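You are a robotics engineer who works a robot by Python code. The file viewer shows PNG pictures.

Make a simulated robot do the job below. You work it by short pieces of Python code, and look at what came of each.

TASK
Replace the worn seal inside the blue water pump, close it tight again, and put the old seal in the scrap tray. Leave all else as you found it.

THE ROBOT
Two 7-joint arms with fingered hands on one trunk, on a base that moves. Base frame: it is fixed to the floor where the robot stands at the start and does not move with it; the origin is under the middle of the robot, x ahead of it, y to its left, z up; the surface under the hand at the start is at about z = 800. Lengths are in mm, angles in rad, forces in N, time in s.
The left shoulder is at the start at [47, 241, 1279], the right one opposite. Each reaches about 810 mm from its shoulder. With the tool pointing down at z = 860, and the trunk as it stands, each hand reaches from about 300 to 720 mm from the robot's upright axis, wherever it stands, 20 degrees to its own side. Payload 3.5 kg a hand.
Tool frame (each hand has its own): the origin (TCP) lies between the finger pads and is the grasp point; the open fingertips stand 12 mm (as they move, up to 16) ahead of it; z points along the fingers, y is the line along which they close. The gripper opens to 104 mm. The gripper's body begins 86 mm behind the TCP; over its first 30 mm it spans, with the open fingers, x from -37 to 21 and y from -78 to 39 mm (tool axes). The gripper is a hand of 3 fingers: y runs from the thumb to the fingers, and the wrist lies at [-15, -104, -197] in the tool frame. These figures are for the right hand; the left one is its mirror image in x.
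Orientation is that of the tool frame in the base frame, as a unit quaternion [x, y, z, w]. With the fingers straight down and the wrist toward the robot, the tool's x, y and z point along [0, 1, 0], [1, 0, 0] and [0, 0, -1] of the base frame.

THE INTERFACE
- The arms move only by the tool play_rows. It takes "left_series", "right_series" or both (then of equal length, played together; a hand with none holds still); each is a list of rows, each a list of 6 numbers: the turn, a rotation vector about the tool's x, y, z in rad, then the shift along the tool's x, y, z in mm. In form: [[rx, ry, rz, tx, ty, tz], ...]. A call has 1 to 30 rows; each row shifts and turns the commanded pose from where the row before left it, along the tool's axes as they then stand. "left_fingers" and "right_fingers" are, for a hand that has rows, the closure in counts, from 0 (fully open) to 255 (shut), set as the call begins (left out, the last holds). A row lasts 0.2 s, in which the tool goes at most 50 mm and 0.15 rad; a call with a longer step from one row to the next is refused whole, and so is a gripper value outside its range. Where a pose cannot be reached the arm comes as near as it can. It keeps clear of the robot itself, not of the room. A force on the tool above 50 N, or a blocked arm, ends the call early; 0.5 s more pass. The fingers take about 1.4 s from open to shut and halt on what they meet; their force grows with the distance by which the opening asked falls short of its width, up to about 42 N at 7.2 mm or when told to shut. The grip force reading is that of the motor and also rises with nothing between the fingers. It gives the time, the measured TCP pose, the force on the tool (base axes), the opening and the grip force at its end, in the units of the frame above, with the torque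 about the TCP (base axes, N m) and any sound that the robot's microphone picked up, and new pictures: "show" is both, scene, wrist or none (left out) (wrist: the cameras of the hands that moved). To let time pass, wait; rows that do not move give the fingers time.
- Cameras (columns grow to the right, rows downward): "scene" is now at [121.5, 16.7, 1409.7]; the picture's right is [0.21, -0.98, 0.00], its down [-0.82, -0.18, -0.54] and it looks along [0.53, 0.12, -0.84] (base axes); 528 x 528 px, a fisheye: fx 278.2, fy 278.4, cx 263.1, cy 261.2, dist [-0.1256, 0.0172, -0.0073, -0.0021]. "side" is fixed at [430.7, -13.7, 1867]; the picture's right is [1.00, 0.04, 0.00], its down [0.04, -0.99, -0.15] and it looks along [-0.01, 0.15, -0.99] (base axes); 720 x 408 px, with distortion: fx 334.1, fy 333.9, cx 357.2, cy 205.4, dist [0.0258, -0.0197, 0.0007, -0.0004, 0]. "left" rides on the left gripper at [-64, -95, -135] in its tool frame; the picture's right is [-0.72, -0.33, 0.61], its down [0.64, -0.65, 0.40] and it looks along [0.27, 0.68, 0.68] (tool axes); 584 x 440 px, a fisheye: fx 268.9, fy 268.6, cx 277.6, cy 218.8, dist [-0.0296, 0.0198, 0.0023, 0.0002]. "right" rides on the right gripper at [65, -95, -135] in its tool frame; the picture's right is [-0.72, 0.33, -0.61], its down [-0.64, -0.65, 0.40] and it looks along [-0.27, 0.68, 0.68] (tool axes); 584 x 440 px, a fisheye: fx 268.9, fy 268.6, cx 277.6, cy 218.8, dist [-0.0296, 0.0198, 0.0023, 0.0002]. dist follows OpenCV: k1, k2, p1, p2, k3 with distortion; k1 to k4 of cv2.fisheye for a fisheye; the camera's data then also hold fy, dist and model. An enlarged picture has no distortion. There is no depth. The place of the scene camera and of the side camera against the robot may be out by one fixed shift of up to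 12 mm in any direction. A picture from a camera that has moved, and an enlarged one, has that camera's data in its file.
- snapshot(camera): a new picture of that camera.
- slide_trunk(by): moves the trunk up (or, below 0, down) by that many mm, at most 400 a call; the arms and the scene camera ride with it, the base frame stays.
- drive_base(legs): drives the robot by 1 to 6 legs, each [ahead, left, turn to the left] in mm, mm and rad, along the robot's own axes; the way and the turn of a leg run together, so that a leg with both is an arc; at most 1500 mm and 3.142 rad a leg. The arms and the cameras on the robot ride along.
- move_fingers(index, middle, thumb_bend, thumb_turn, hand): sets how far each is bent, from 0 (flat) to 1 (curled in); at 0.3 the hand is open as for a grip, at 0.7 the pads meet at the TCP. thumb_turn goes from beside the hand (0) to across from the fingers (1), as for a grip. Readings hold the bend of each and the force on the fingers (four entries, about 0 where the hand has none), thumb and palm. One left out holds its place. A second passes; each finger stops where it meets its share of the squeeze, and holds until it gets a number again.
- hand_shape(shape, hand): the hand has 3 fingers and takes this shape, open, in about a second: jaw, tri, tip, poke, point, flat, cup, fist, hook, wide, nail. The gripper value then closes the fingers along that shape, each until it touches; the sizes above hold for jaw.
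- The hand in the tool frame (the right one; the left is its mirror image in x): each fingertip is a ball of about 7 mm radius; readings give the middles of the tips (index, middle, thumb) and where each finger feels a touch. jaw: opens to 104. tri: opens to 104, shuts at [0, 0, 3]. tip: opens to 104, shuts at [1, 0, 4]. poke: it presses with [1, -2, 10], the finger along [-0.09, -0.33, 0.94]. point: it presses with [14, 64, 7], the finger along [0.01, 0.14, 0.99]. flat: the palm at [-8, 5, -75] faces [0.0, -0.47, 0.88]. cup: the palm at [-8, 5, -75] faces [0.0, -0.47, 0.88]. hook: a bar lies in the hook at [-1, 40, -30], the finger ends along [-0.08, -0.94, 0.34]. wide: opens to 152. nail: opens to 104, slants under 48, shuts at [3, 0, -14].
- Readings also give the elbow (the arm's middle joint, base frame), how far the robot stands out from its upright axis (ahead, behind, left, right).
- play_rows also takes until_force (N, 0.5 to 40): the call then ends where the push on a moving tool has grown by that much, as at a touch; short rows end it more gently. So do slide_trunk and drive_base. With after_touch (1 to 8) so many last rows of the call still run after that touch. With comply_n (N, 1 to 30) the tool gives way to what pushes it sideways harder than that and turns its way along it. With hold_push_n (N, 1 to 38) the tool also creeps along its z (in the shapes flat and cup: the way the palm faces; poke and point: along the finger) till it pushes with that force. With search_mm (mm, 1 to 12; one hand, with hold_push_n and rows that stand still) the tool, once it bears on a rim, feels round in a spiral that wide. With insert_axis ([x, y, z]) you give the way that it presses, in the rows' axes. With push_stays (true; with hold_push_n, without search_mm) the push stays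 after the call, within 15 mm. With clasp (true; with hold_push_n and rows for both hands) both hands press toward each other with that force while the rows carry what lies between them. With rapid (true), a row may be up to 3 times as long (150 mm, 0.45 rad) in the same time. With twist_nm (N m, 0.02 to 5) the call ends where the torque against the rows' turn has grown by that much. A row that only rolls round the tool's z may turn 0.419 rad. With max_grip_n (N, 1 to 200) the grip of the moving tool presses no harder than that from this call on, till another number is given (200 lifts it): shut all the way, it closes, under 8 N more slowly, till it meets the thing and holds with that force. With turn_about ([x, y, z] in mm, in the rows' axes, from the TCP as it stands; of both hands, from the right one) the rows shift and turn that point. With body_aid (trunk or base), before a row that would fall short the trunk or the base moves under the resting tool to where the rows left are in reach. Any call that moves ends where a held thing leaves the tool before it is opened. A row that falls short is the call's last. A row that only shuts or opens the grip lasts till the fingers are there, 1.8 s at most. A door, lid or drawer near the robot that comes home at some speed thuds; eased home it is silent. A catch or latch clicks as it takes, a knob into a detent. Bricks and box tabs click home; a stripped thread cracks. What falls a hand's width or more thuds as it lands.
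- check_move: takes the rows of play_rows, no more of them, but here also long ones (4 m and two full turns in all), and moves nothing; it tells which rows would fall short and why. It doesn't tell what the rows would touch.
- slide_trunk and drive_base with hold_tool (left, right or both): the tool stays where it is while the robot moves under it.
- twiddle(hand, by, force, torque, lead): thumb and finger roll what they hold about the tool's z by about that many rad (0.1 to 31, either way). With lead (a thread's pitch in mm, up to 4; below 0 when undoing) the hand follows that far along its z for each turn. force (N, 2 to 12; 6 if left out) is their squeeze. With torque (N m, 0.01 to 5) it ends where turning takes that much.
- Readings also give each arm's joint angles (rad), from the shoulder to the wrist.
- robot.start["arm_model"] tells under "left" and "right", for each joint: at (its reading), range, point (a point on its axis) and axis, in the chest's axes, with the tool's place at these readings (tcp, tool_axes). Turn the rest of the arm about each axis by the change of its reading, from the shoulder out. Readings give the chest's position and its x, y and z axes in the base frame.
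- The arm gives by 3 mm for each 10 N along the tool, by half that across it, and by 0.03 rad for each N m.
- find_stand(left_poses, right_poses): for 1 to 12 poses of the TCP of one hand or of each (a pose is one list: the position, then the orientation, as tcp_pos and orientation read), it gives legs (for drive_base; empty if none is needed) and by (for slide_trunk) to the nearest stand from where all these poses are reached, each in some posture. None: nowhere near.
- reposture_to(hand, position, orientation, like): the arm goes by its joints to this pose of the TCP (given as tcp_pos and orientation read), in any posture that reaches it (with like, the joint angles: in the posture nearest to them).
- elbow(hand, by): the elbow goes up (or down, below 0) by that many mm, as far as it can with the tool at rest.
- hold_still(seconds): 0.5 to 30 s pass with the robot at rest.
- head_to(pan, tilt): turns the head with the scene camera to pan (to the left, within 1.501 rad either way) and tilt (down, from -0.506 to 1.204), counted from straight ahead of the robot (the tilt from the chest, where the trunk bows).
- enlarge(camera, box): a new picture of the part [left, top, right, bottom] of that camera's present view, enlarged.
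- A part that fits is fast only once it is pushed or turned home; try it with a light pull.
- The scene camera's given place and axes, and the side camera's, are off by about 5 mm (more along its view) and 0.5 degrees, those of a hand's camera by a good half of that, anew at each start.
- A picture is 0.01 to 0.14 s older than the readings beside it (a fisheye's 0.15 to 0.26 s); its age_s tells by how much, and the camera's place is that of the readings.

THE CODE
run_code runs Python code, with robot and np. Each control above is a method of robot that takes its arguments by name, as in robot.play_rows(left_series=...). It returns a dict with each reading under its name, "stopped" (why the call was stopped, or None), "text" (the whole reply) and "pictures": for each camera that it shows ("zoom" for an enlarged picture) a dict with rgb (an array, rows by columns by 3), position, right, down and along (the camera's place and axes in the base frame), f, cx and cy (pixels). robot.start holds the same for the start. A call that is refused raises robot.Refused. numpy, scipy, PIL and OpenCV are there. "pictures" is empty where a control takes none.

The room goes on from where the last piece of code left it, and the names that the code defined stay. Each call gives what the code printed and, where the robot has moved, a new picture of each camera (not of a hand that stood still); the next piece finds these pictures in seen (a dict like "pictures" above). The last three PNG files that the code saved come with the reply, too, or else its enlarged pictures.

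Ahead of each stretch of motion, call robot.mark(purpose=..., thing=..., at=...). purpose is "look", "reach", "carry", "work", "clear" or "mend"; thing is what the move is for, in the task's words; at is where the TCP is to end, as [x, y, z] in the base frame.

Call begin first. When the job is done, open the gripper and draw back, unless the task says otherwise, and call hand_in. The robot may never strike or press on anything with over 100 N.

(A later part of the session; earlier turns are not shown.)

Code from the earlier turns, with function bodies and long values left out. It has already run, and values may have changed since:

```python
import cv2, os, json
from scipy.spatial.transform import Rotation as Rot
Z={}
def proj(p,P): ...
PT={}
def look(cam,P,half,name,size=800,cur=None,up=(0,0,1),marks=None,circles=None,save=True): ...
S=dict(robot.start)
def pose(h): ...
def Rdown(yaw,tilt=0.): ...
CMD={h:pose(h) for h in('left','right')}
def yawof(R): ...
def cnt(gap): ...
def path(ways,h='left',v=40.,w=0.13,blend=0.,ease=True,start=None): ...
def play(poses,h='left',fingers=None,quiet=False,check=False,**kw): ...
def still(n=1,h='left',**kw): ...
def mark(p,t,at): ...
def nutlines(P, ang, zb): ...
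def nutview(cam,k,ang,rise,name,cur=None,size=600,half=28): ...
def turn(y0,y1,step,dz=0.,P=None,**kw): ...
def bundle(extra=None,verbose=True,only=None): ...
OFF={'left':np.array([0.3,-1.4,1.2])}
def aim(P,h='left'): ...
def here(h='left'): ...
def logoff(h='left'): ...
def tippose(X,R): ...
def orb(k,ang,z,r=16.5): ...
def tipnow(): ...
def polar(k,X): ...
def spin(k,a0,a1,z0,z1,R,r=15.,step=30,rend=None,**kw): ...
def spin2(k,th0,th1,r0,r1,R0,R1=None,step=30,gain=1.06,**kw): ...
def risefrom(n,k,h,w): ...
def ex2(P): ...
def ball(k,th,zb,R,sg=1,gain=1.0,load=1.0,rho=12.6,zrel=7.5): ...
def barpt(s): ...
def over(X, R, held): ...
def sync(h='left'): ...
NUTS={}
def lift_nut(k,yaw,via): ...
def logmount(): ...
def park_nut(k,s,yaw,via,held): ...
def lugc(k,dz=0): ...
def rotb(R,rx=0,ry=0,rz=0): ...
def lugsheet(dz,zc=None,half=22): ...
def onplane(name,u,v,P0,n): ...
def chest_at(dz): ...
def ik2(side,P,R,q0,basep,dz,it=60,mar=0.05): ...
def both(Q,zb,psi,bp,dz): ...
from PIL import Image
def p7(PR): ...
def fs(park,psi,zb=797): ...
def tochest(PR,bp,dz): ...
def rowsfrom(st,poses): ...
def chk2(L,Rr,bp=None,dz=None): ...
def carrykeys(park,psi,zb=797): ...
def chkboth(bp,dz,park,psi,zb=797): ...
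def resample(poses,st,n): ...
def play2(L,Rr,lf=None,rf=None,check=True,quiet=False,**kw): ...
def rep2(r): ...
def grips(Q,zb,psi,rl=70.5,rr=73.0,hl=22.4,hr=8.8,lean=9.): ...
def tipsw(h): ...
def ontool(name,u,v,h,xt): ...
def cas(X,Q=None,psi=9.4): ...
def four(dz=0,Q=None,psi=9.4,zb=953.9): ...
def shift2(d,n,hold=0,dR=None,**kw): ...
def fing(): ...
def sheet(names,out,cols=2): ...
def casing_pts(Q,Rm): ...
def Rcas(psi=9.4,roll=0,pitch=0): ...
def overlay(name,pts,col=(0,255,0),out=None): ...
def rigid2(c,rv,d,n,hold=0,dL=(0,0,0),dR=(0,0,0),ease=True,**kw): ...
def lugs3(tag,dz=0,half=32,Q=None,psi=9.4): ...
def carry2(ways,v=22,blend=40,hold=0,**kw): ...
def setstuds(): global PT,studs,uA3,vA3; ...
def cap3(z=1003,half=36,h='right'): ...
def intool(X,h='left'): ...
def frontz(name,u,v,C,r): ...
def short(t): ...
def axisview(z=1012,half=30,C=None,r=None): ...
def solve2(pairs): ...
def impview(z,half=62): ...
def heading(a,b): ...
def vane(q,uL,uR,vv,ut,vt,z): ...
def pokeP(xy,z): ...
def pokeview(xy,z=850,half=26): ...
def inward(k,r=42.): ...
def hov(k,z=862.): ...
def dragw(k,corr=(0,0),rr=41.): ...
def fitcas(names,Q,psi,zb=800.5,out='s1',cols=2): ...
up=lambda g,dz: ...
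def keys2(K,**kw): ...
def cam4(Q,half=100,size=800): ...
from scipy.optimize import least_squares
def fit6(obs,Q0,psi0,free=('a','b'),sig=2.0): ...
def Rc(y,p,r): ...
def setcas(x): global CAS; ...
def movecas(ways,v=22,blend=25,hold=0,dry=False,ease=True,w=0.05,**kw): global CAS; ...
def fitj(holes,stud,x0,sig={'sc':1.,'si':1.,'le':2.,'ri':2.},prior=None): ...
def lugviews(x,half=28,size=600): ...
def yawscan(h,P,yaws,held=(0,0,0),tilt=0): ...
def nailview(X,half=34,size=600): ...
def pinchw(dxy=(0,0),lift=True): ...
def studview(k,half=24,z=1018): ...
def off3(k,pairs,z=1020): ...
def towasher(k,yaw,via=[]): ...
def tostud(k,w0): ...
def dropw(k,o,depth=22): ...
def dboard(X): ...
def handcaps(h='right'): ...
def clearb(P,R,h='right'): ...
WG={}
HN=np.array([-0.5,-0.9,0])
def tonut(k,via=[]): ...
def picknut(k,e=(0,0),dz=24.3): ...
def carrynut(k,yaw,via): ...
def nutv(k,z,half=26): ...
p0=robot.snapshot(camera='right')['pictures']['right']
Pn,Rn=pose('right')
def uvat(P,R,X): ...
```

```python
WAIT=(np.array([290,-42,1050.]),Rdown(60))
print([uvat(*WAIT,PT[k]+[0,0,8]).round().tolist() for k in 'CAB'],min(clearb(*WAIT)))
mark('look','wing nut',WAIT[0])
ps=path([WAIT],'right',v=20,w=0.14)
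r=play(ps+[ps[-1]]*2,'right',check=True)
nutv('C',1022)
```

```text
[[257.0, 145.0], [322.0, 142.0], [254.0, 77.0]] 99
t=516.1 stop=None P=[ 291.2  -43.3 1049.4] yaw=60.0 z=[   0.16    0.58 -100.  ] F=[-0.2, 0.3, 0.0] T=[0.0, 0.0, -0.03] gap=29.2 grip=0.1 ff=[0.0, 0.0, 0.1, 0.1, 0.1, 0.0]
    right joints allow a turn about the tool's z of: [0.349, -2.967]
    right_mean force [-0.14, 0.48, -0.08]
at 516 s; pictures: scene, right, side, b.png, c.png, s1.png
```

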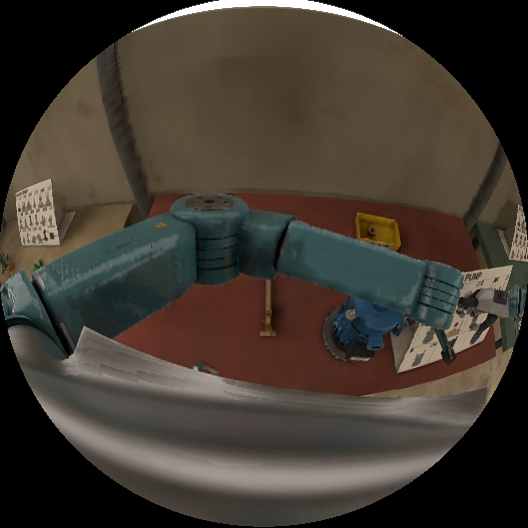

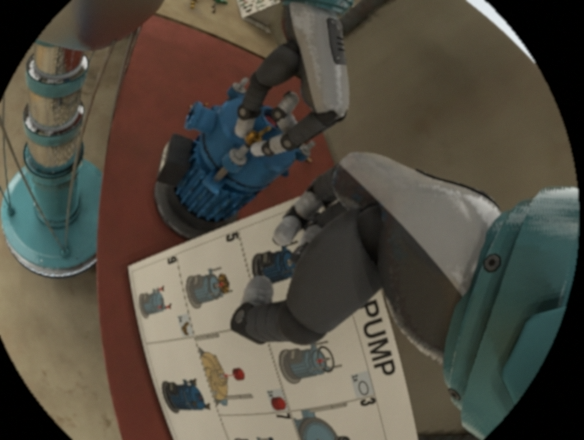

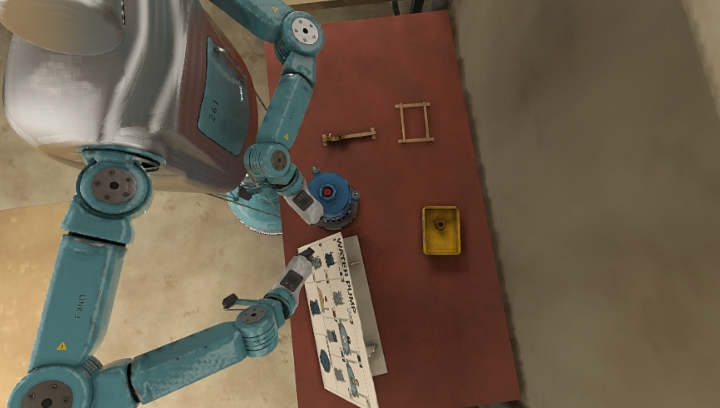

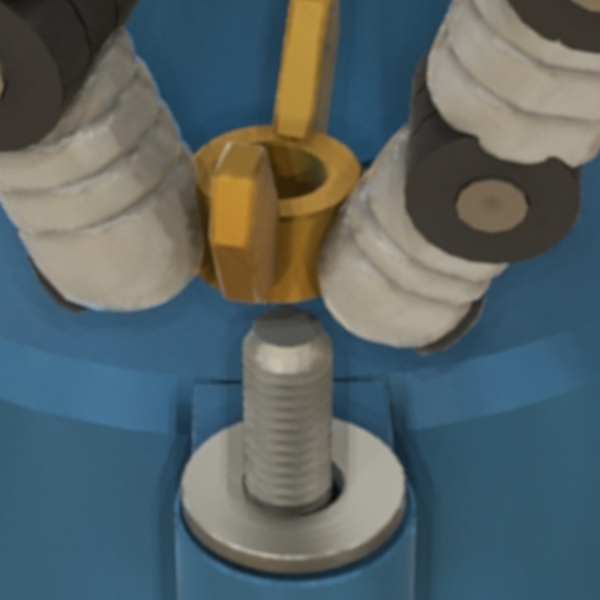

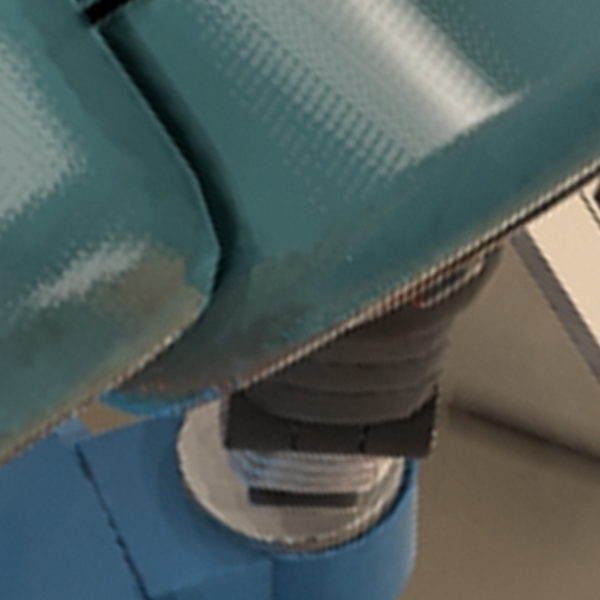

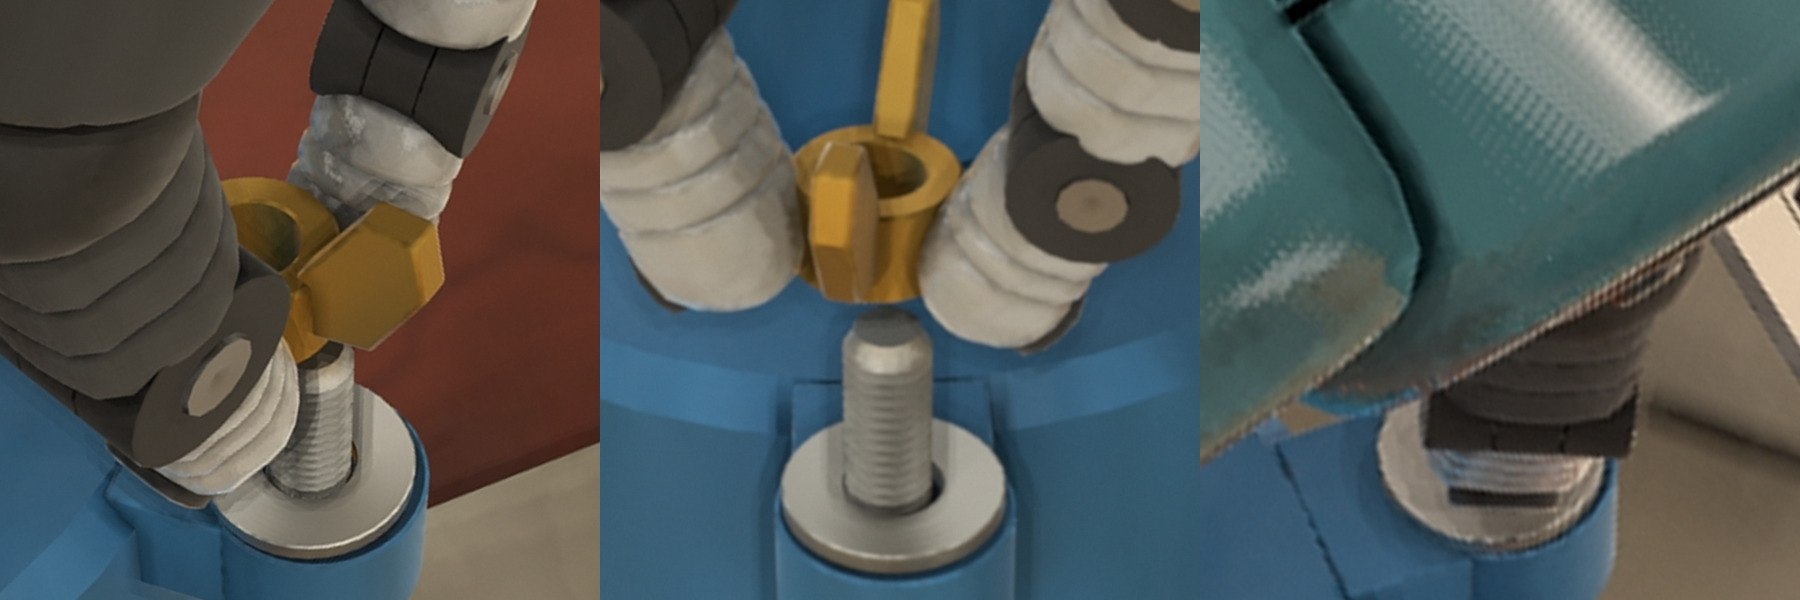

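```python
NP={'hub':(0,0,9.3),'it':(12,0,19.7),'ot':(16.5,0,19.7),'o':(17.5,0,14.5),'b':(12,0,5),'root':(6,0,9.3),'froot':(-6,0,9.3),'fit':(-12,0,19.7),'fot':(-16.5,0,19.7)}
def fitnut(k,obs,stud,yaw0,z0=1021,show=True):
    names=list(obs)
    def Rn_(x): return Rot.from_rotvec(np.radians([x[3],x[4],0])).as_matrix()@Rc(x[5],0,0)
    def f(x):
        e=[]
        for i,n in enumerate(names):
            q=Z[n]; o=x[6+3*i:9+3*i]; s=np.linalg.norm(PT[k]-q['position'])/q['f']
            for key,(u,v) in obs[n].items(): e+=list((proj(q,Rn_(x)@NP[key]+x[:3]+o)-[u,v])*s/(0.25 if key=='hub' else 0.5))
            e+=list((proj(q,PT[k]+o)-stud[n])*s/0.15)
        return np.r_[e,x[6:]/2.]
    s=least_squares(f,np.r_[PT[k][:2],z0,0,0,yaw0,np.zeros(3*len(names))]); x=s.x; Rm=Rn_(x)
    print('bottom - stud top',x[:3]-PT[k],'axis',Rm[:,2],'tilt',np.degrees(np.arccos(Rm[2,2])).round(1),'wing',x[5].round(),'rms',np.sqrt(np.mean(s.fun**2)).round(2))
    if show:
        t=np.linspace(0,2*np.pi,40,endpoint=False); pts=[np.stack([r*np.cos(t),r*np.sin(t),z+0*t],1) for r,z in((7.5,0),(7.5,9.3),(4.3,9.3))]
        pts+= [np.array([[s_*v[0],0,v[2]] for v in NP.values() for s_ in(1,-1)])]; pts=np.vstack(pts)@Rm.T+x[:3]
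        for i,n in enumerate(names):
            im=Z[n]['rgb'].copy()
            for u,v in proj(Z[n],pts+x[6+3*i:9+3*i]): cv2.circle(im,(int(round(u)),int(round(v))),2,(0,255,0),-1)
            Image.fromarray(im).save(n+'.png')
        sheet(names,'s1',len(names))
    return x[:3],Rm
Xn,Rn1=fitnut('C',{'a':dict(hub=(256,235),it=(390,207),ot=(422,233),o=(438,286),b=(378,341),root=(305,276)),'b':dict(hub=(277,170),it=(240,147),ot=(233,180),o=(228,245),b=(240,300),froot=(295,135))},{'a':(314,355),'b':(287,327)},228)
```

```text
bottom - stud top [1.81 4.9  4.18] axis [ 0.03 -0.03  1.  ] tilt 2.6 wing 225.0 rms 0.96
at 516 s; pictures: a.png, b.png, s1.png
```

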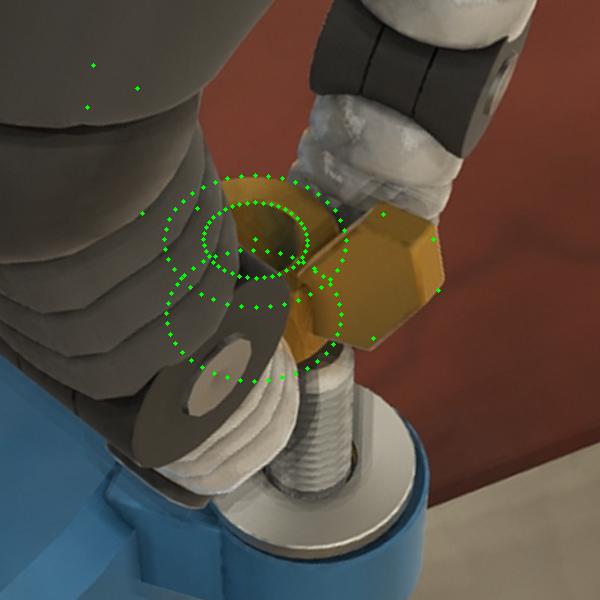

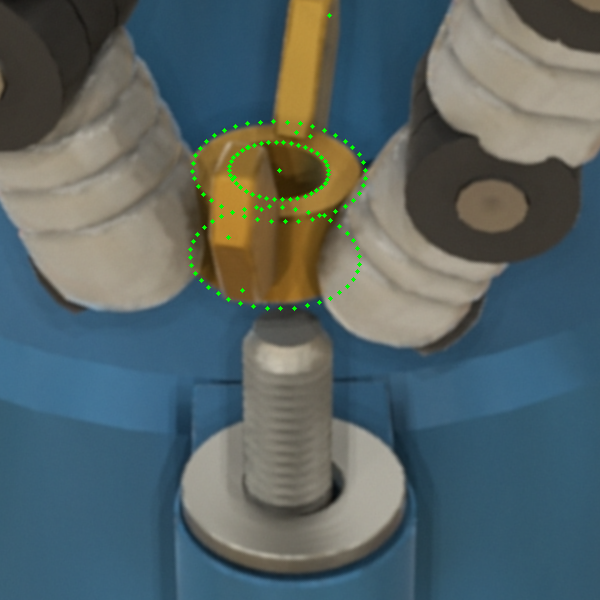

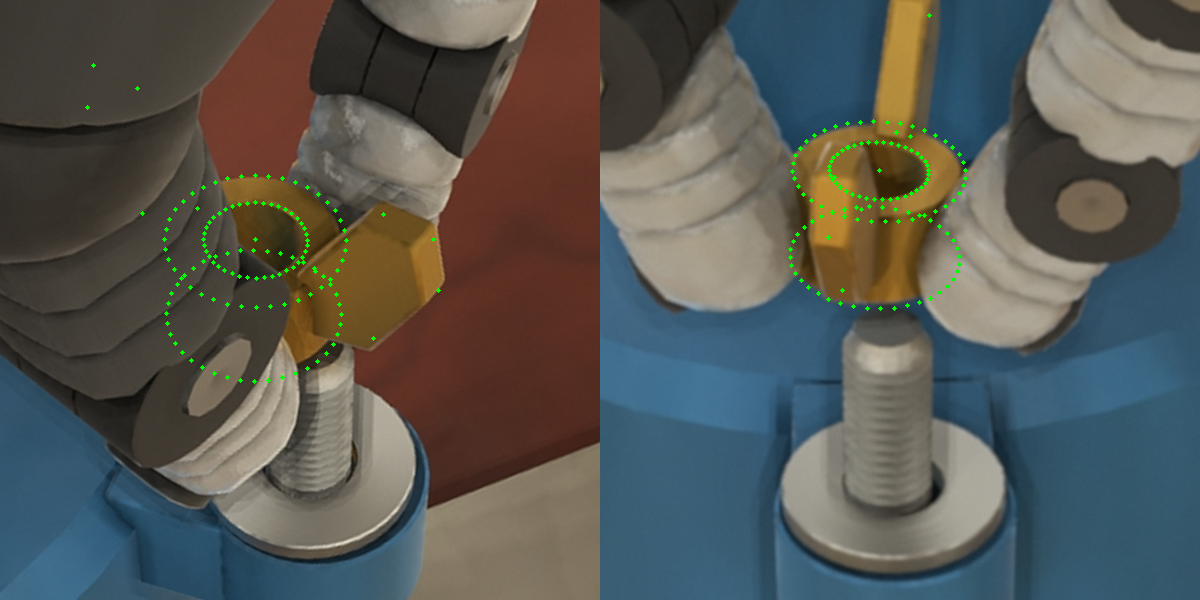

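```python
P0,R=CMD['left']; d=PT['C']-Xn+[0,0,1.3]
mark('carry','wing nut',P0+d)
r=play([(P0+d*t,R) for t in(.4,.8,1,1,1)],'left'); nutv('C',1022)
print(intool(Xn+d))
```

```text
t=517.2 stop=None P=[ 302.7   91.3 1025.7] yaw=-42.1 z=[  -0.26    0.1  -100.  ] F=[0.4, -0.6, 0.7] T=[0.01, 0.03, -0.01] gap=8.3 grip=2.7 ff=[3.1, 0.1, 0.0, 0.0, 3.4, 0.0]
    left joints allow a turn about the tool's z of: [1.396, -0.175]
    left_mean force [0.07, -0.08, -0.57]
    left_touch [[1.5, 6.6, 4.5], None, [1.0, -7.9, 2.5]]
[ 3.25 -2.53  6.6 ]
at 517 s; pictures: scene, left, side, b.png, c.png, s1.png
```

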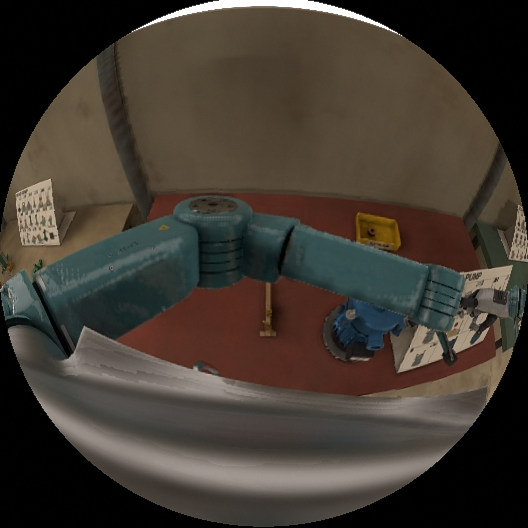

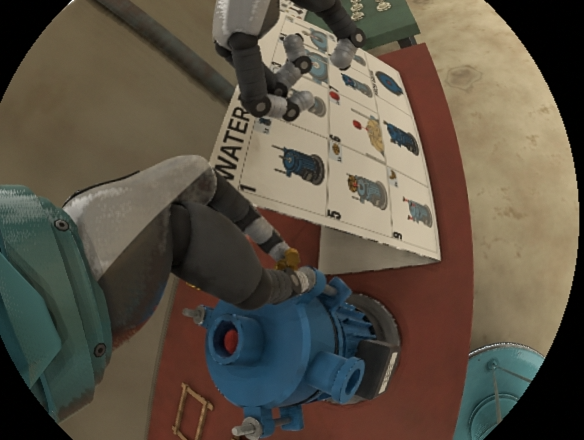

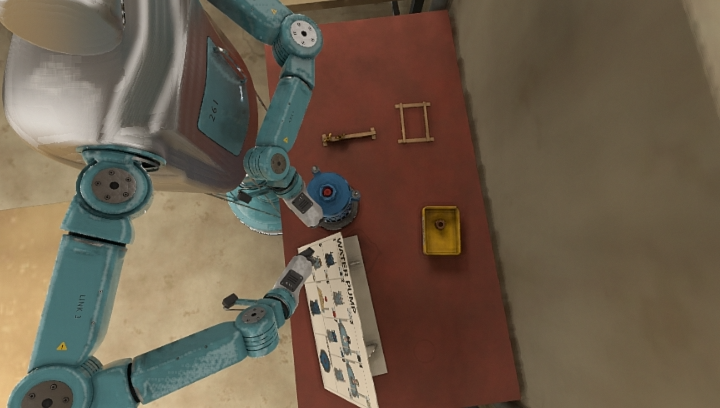

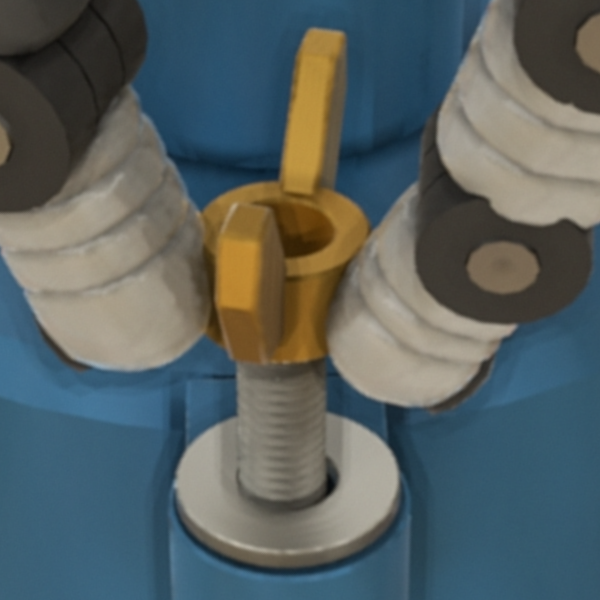

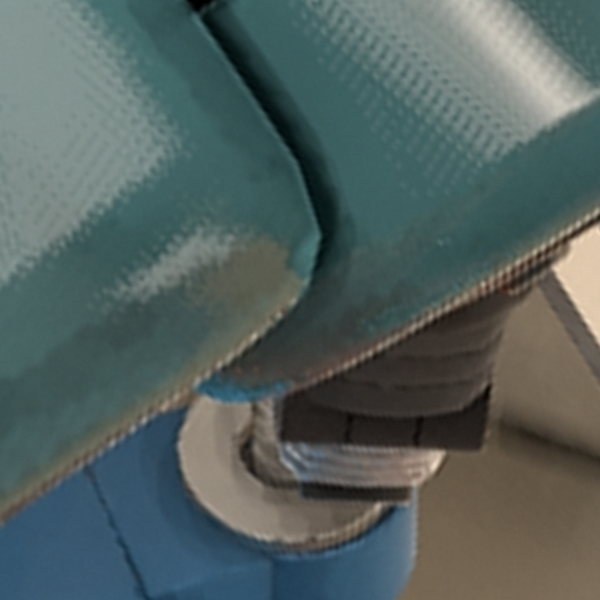

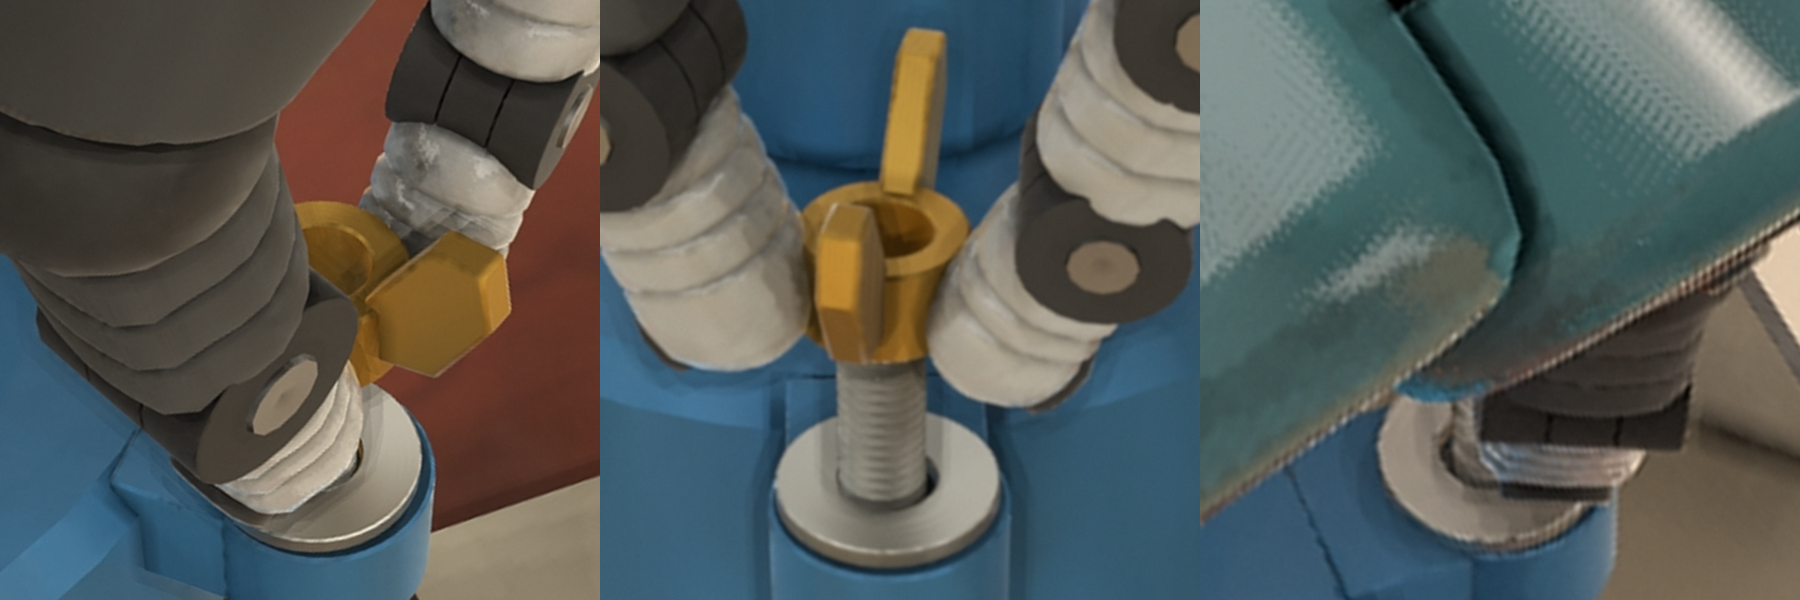

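```python
def setnut(k,o=(0,0),depth=15.5,guard=2.0):
    P0,R=CMD['left']; off=OFF['left'].copy(); T=P0-[o[0],o[1],0]; z0=pose('left')[0][2]
    mark('carry','wing nut',T-[0,0,depth])
    ps=[(T-[0,0,d],R) for d in(0.5,1.7,3.2,5,7.5,10,12.5,14.2,depth)]
    r=play(ps,'left',until_force=guard)
    if r.get('stopped'):
        CMD['left']=(np.r_[T[:2],P0[2]+pose('left')[0][2]-z0],R); OFF['left']=off
    else: still(1,'left',quiet=True)
    print('went down',z0-pose('left')[0][2]); return r
o=off3('C',[('a',5),('b',1)])
r=setnut('C',o)
nutv('C',1010)
```

```text
offset [-0.15 -0.42] res [0. 0.]
t=519.3 stop=None P=[ 302.9   90.6 1010.5] yaw=-42.1 z=[   0.    0. -100.] F=[-0.6, 0.0, 1.2] T=[-0.01, 0.02, -0.01] gap=8.4 grip=2.6 ff=[3.3, 0.0, 0.1, 0.0, 3.5, 0.0]
    left joints allow a turn about the tool's z of: [1.396, -0.349]
    left_touch [[1.2, 4.6, 3.9], None, [2.3, -8.6, 3.2]]
went down 15.400000000000091
at 520 s; pictures: scene, left, side, b.png, c.png, s1.png
```

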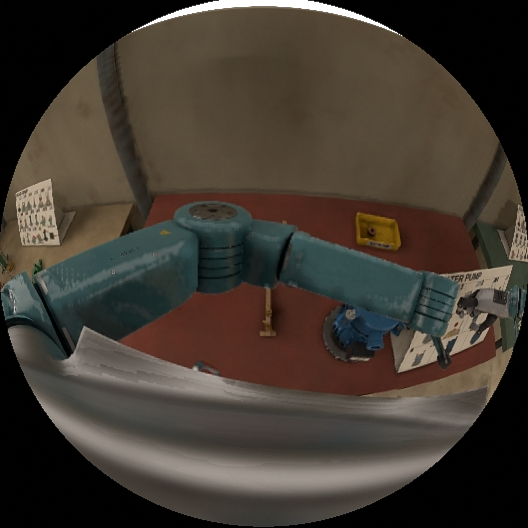

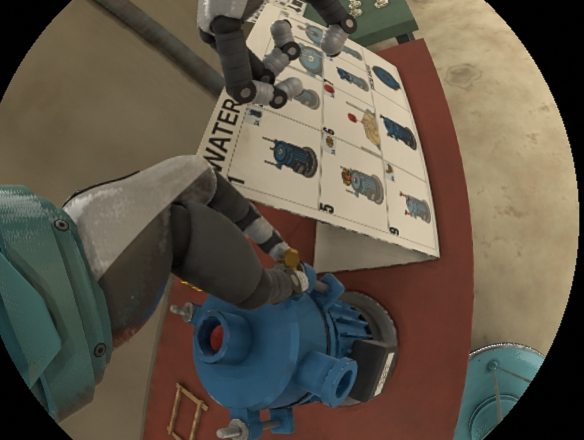

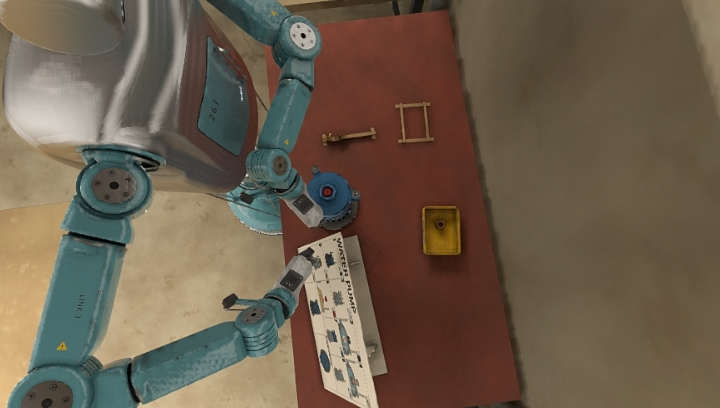

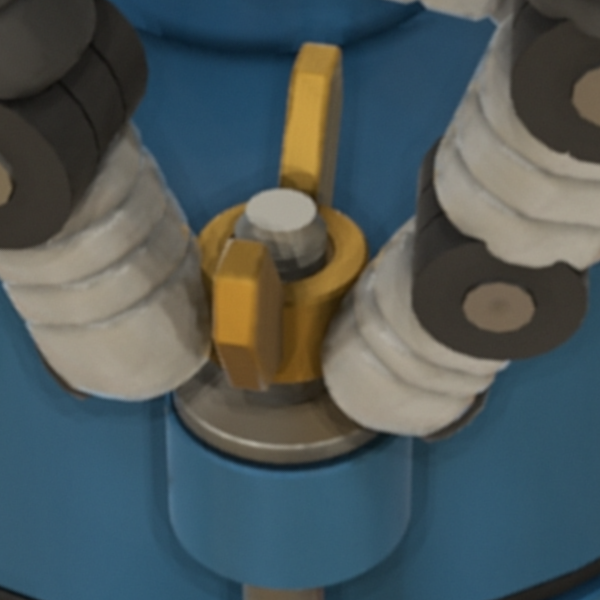

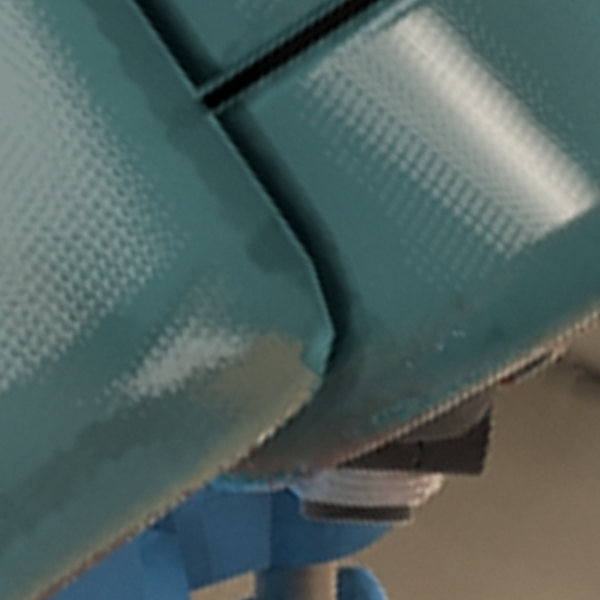

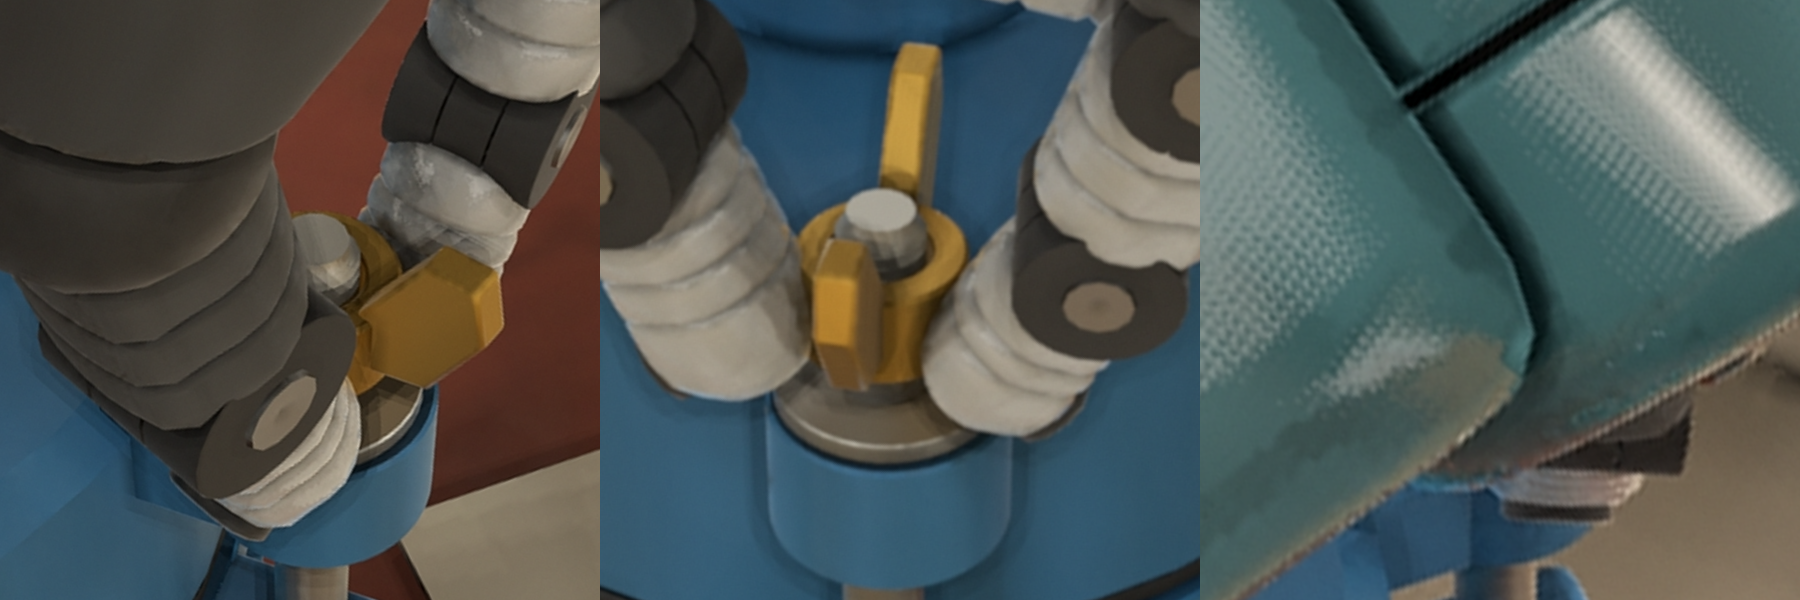

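```python
def turnabout(h,held,y0,y1,dz=0.,step=12,**kw):
    P0,R0=CMD[h]; X=P0+R0@np.array(held,float); n=max(1,int(np.ceil(abs(y1-y0)/step))); ps=[]
    for i in range(1,n+1):
        R=Rc((y1-y0)*i/n,0,0)@R0; ps.append((X-R@np.array(held,float)+[0,0,dz*i/n],R))
    return play(ps,h,check=True,**kw)
mark('work','wing nut',CMD['left'][0])
r=turnabout('left',(2.8,-2.0,0),-42,-112,dz=-0.4,step=12,twist_nm=0.2)
r=still(1,'left')
nutv('C',1010)
```

```text
t=521.4 stop=None P=[ 298.5   95.1 1008. ] yaw=-112.0 z=[  -0.08   -0.39 -100.  ] F=[-3.2, 1.6, -0.1] T=[-0.01, 0.01, 0.03] gap=8.0 grip=6.2 ff=[5.0, 0.1, 0.0, 0.0, 7.0, 0.1]
    left joints allow a turn about the tool's z of: [0.349, -1.571]
    left_touch [[-1.2, 4.0, 2.0], None, [1.0, -9.0, 2.9]]
t=521.6 stop=None P=[ 298.5   95.  1008.1] yaw=-112.0 z=[  -0.04   -0.2  -100.  ] F=[-3.0, 2.0, 0.4] T=[0.01, 0.02, 0.02] gap=8.0 grip=6.4 ff=[5.3, 0.1, 0.0, 0.1, 6.7, 0.0]
    left joints allow a turn about the tool's z of: [0.349, -1.571]
    left_mean force [-3.37, 2.88, 0.14]
    left_touch [[-0.6, 4.6, 2.0], None, [0.8, -8.0, 2.6]]
at 522 s; pictures: scene, left, side, b.png, c.png, s1.png
```

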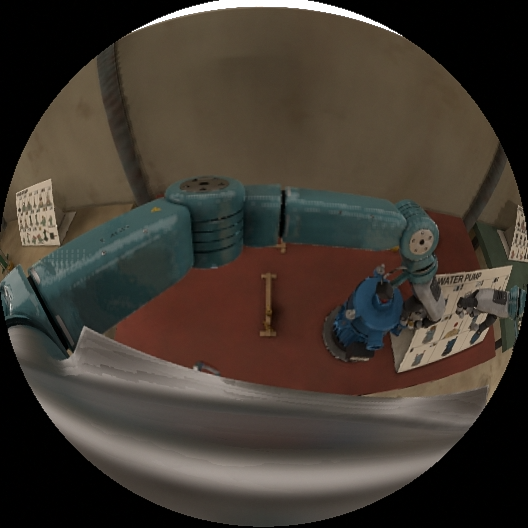

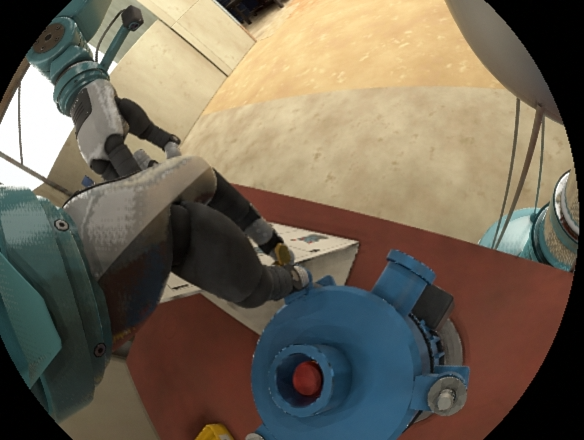

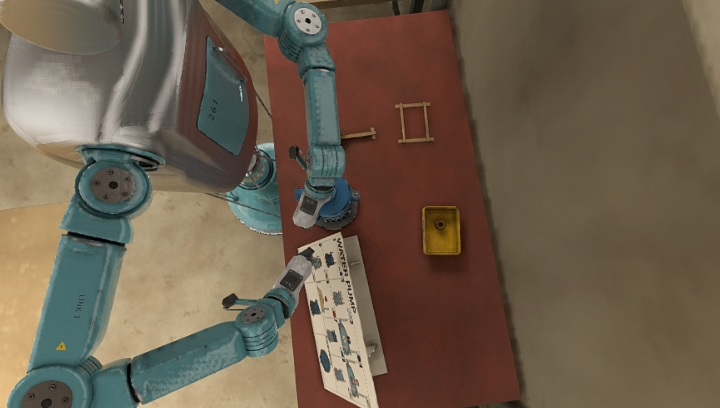

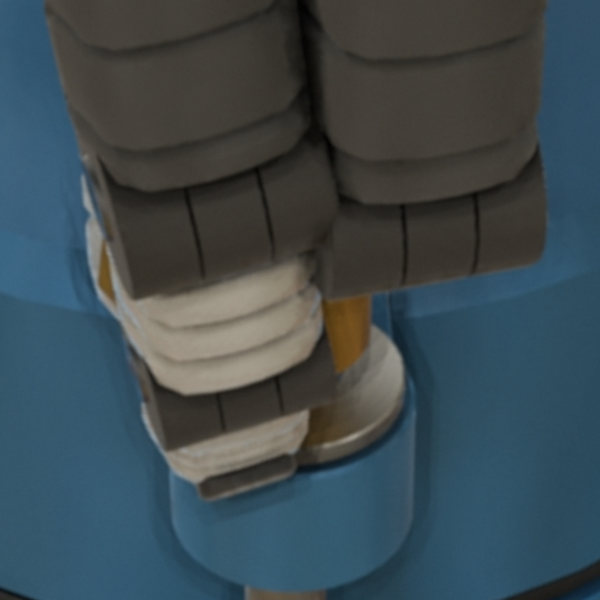

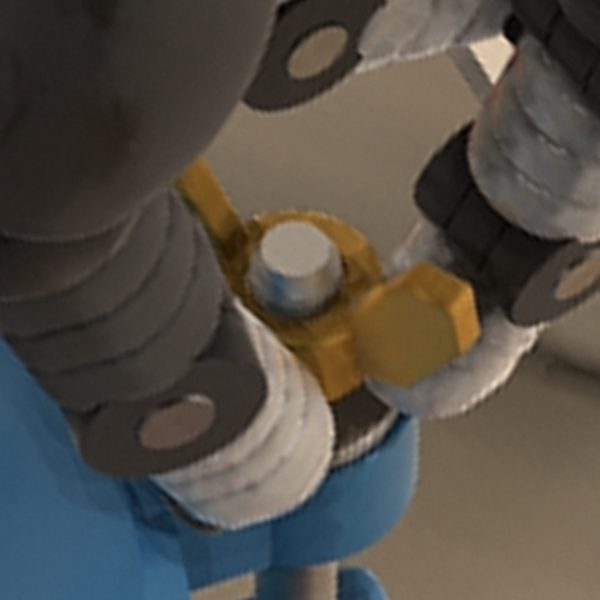

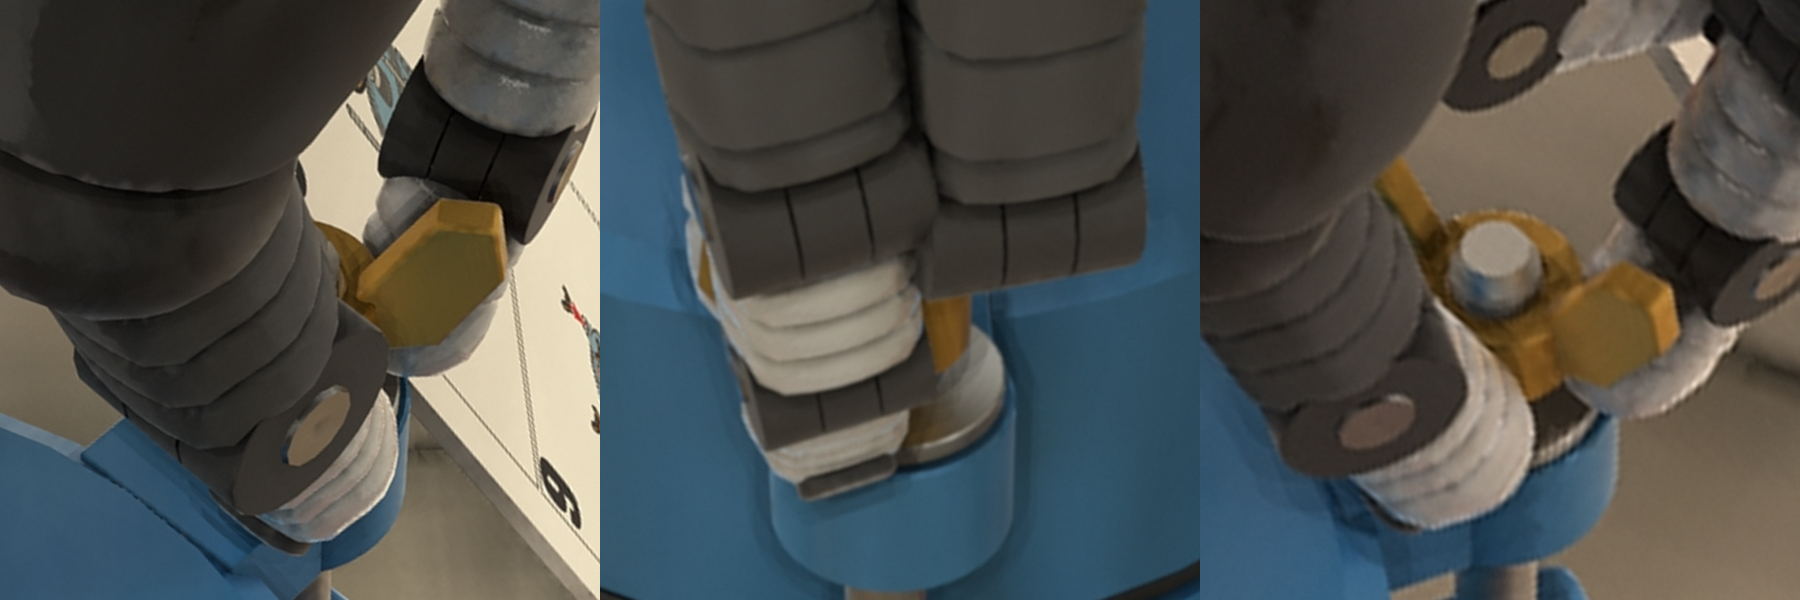

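```python
def leave(k_next):
    P0,R0=CMD['left']
    mark('clear','wing nut',P0+[0,0,45])
    r=still(2,'left',fingers=cnt(29),quiet=True)
    R=Rdown(WG[k_next]-90); T=np.r_[(NUTS[k_next]-R@HN)[:2],0]-OFF['left']*[1,1,0]; T[2]=843
    y0=yawof(R0); y1=WG[k_next]-90
    mark('reach','wing nut',np.r_[T[:2],817.5])
    mid=np.array([(P0[0]+T[0])/2,max(250,P0[1]+40),1062.])
    ps=path([(np.r_[P0[:2],1058],R0),(mid,Rdown((y0+y1)/2)),(np.array([T[0],T[1]-25,1010.]),R),(T+[0,0,40],R),(T,R)],'left',v=38,blend=24)
    print(len(ps),[(round(p[0][1]),round(p[0][2])) for p in ps])
    r=play(ps+[ps[-1]]*2,'left',check=True); print(S['left_fingertips'])
    t=[tipsw('left')[i] for i in(0,2)]
    for cam,n in(('left','a'),('scene','b')): look(cam,NUTS[k_next]+[0,0,8],34,n,size=700,marks=t)
OFF['left']=np.array([0.8,-0.3,0])
leave('A')
look('scene',PT['C']-[0,0,6],26,'c',size=700); look('right',PT['C']-[0,0,6],26,'d',size=700)
sheet(list('abcd'),'s1',2)
```

```text
15 [(95, 1023), (98, 1048), (131, 1059), (167, 1060), (204, 1061), (241, 1061), (275, 1050), (308, 1034), (341, 1018), (362, 990), (370, 953), (377, 917), (383, 880), (384, 855), (384, 843)]
t=527.0 stop=None P=[354.2 381.7 840.3] yaw=-66.1 z=[  -0.15   -0.24 -100.  ] F=[-0.2, 0.2, 0.4] T=[-0.01, 0.03, 0.01] gap=29.8 grip=0.1 ff=[0.0, 0.0, 0.1, 0.0, 0.1, 0.0]
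    left joints allow a turn about the tool's z of: [0.175, -2.269]
    left_mean force [0.06, 0.05, 0.03]
[[0.3, 21.6, 3.5], [8.8, -4.2, -47.9], [-0.3, -21.7, 2.5]]
at 527 s; pictures: scene, left, side, c.png, d.png, s1.png
```

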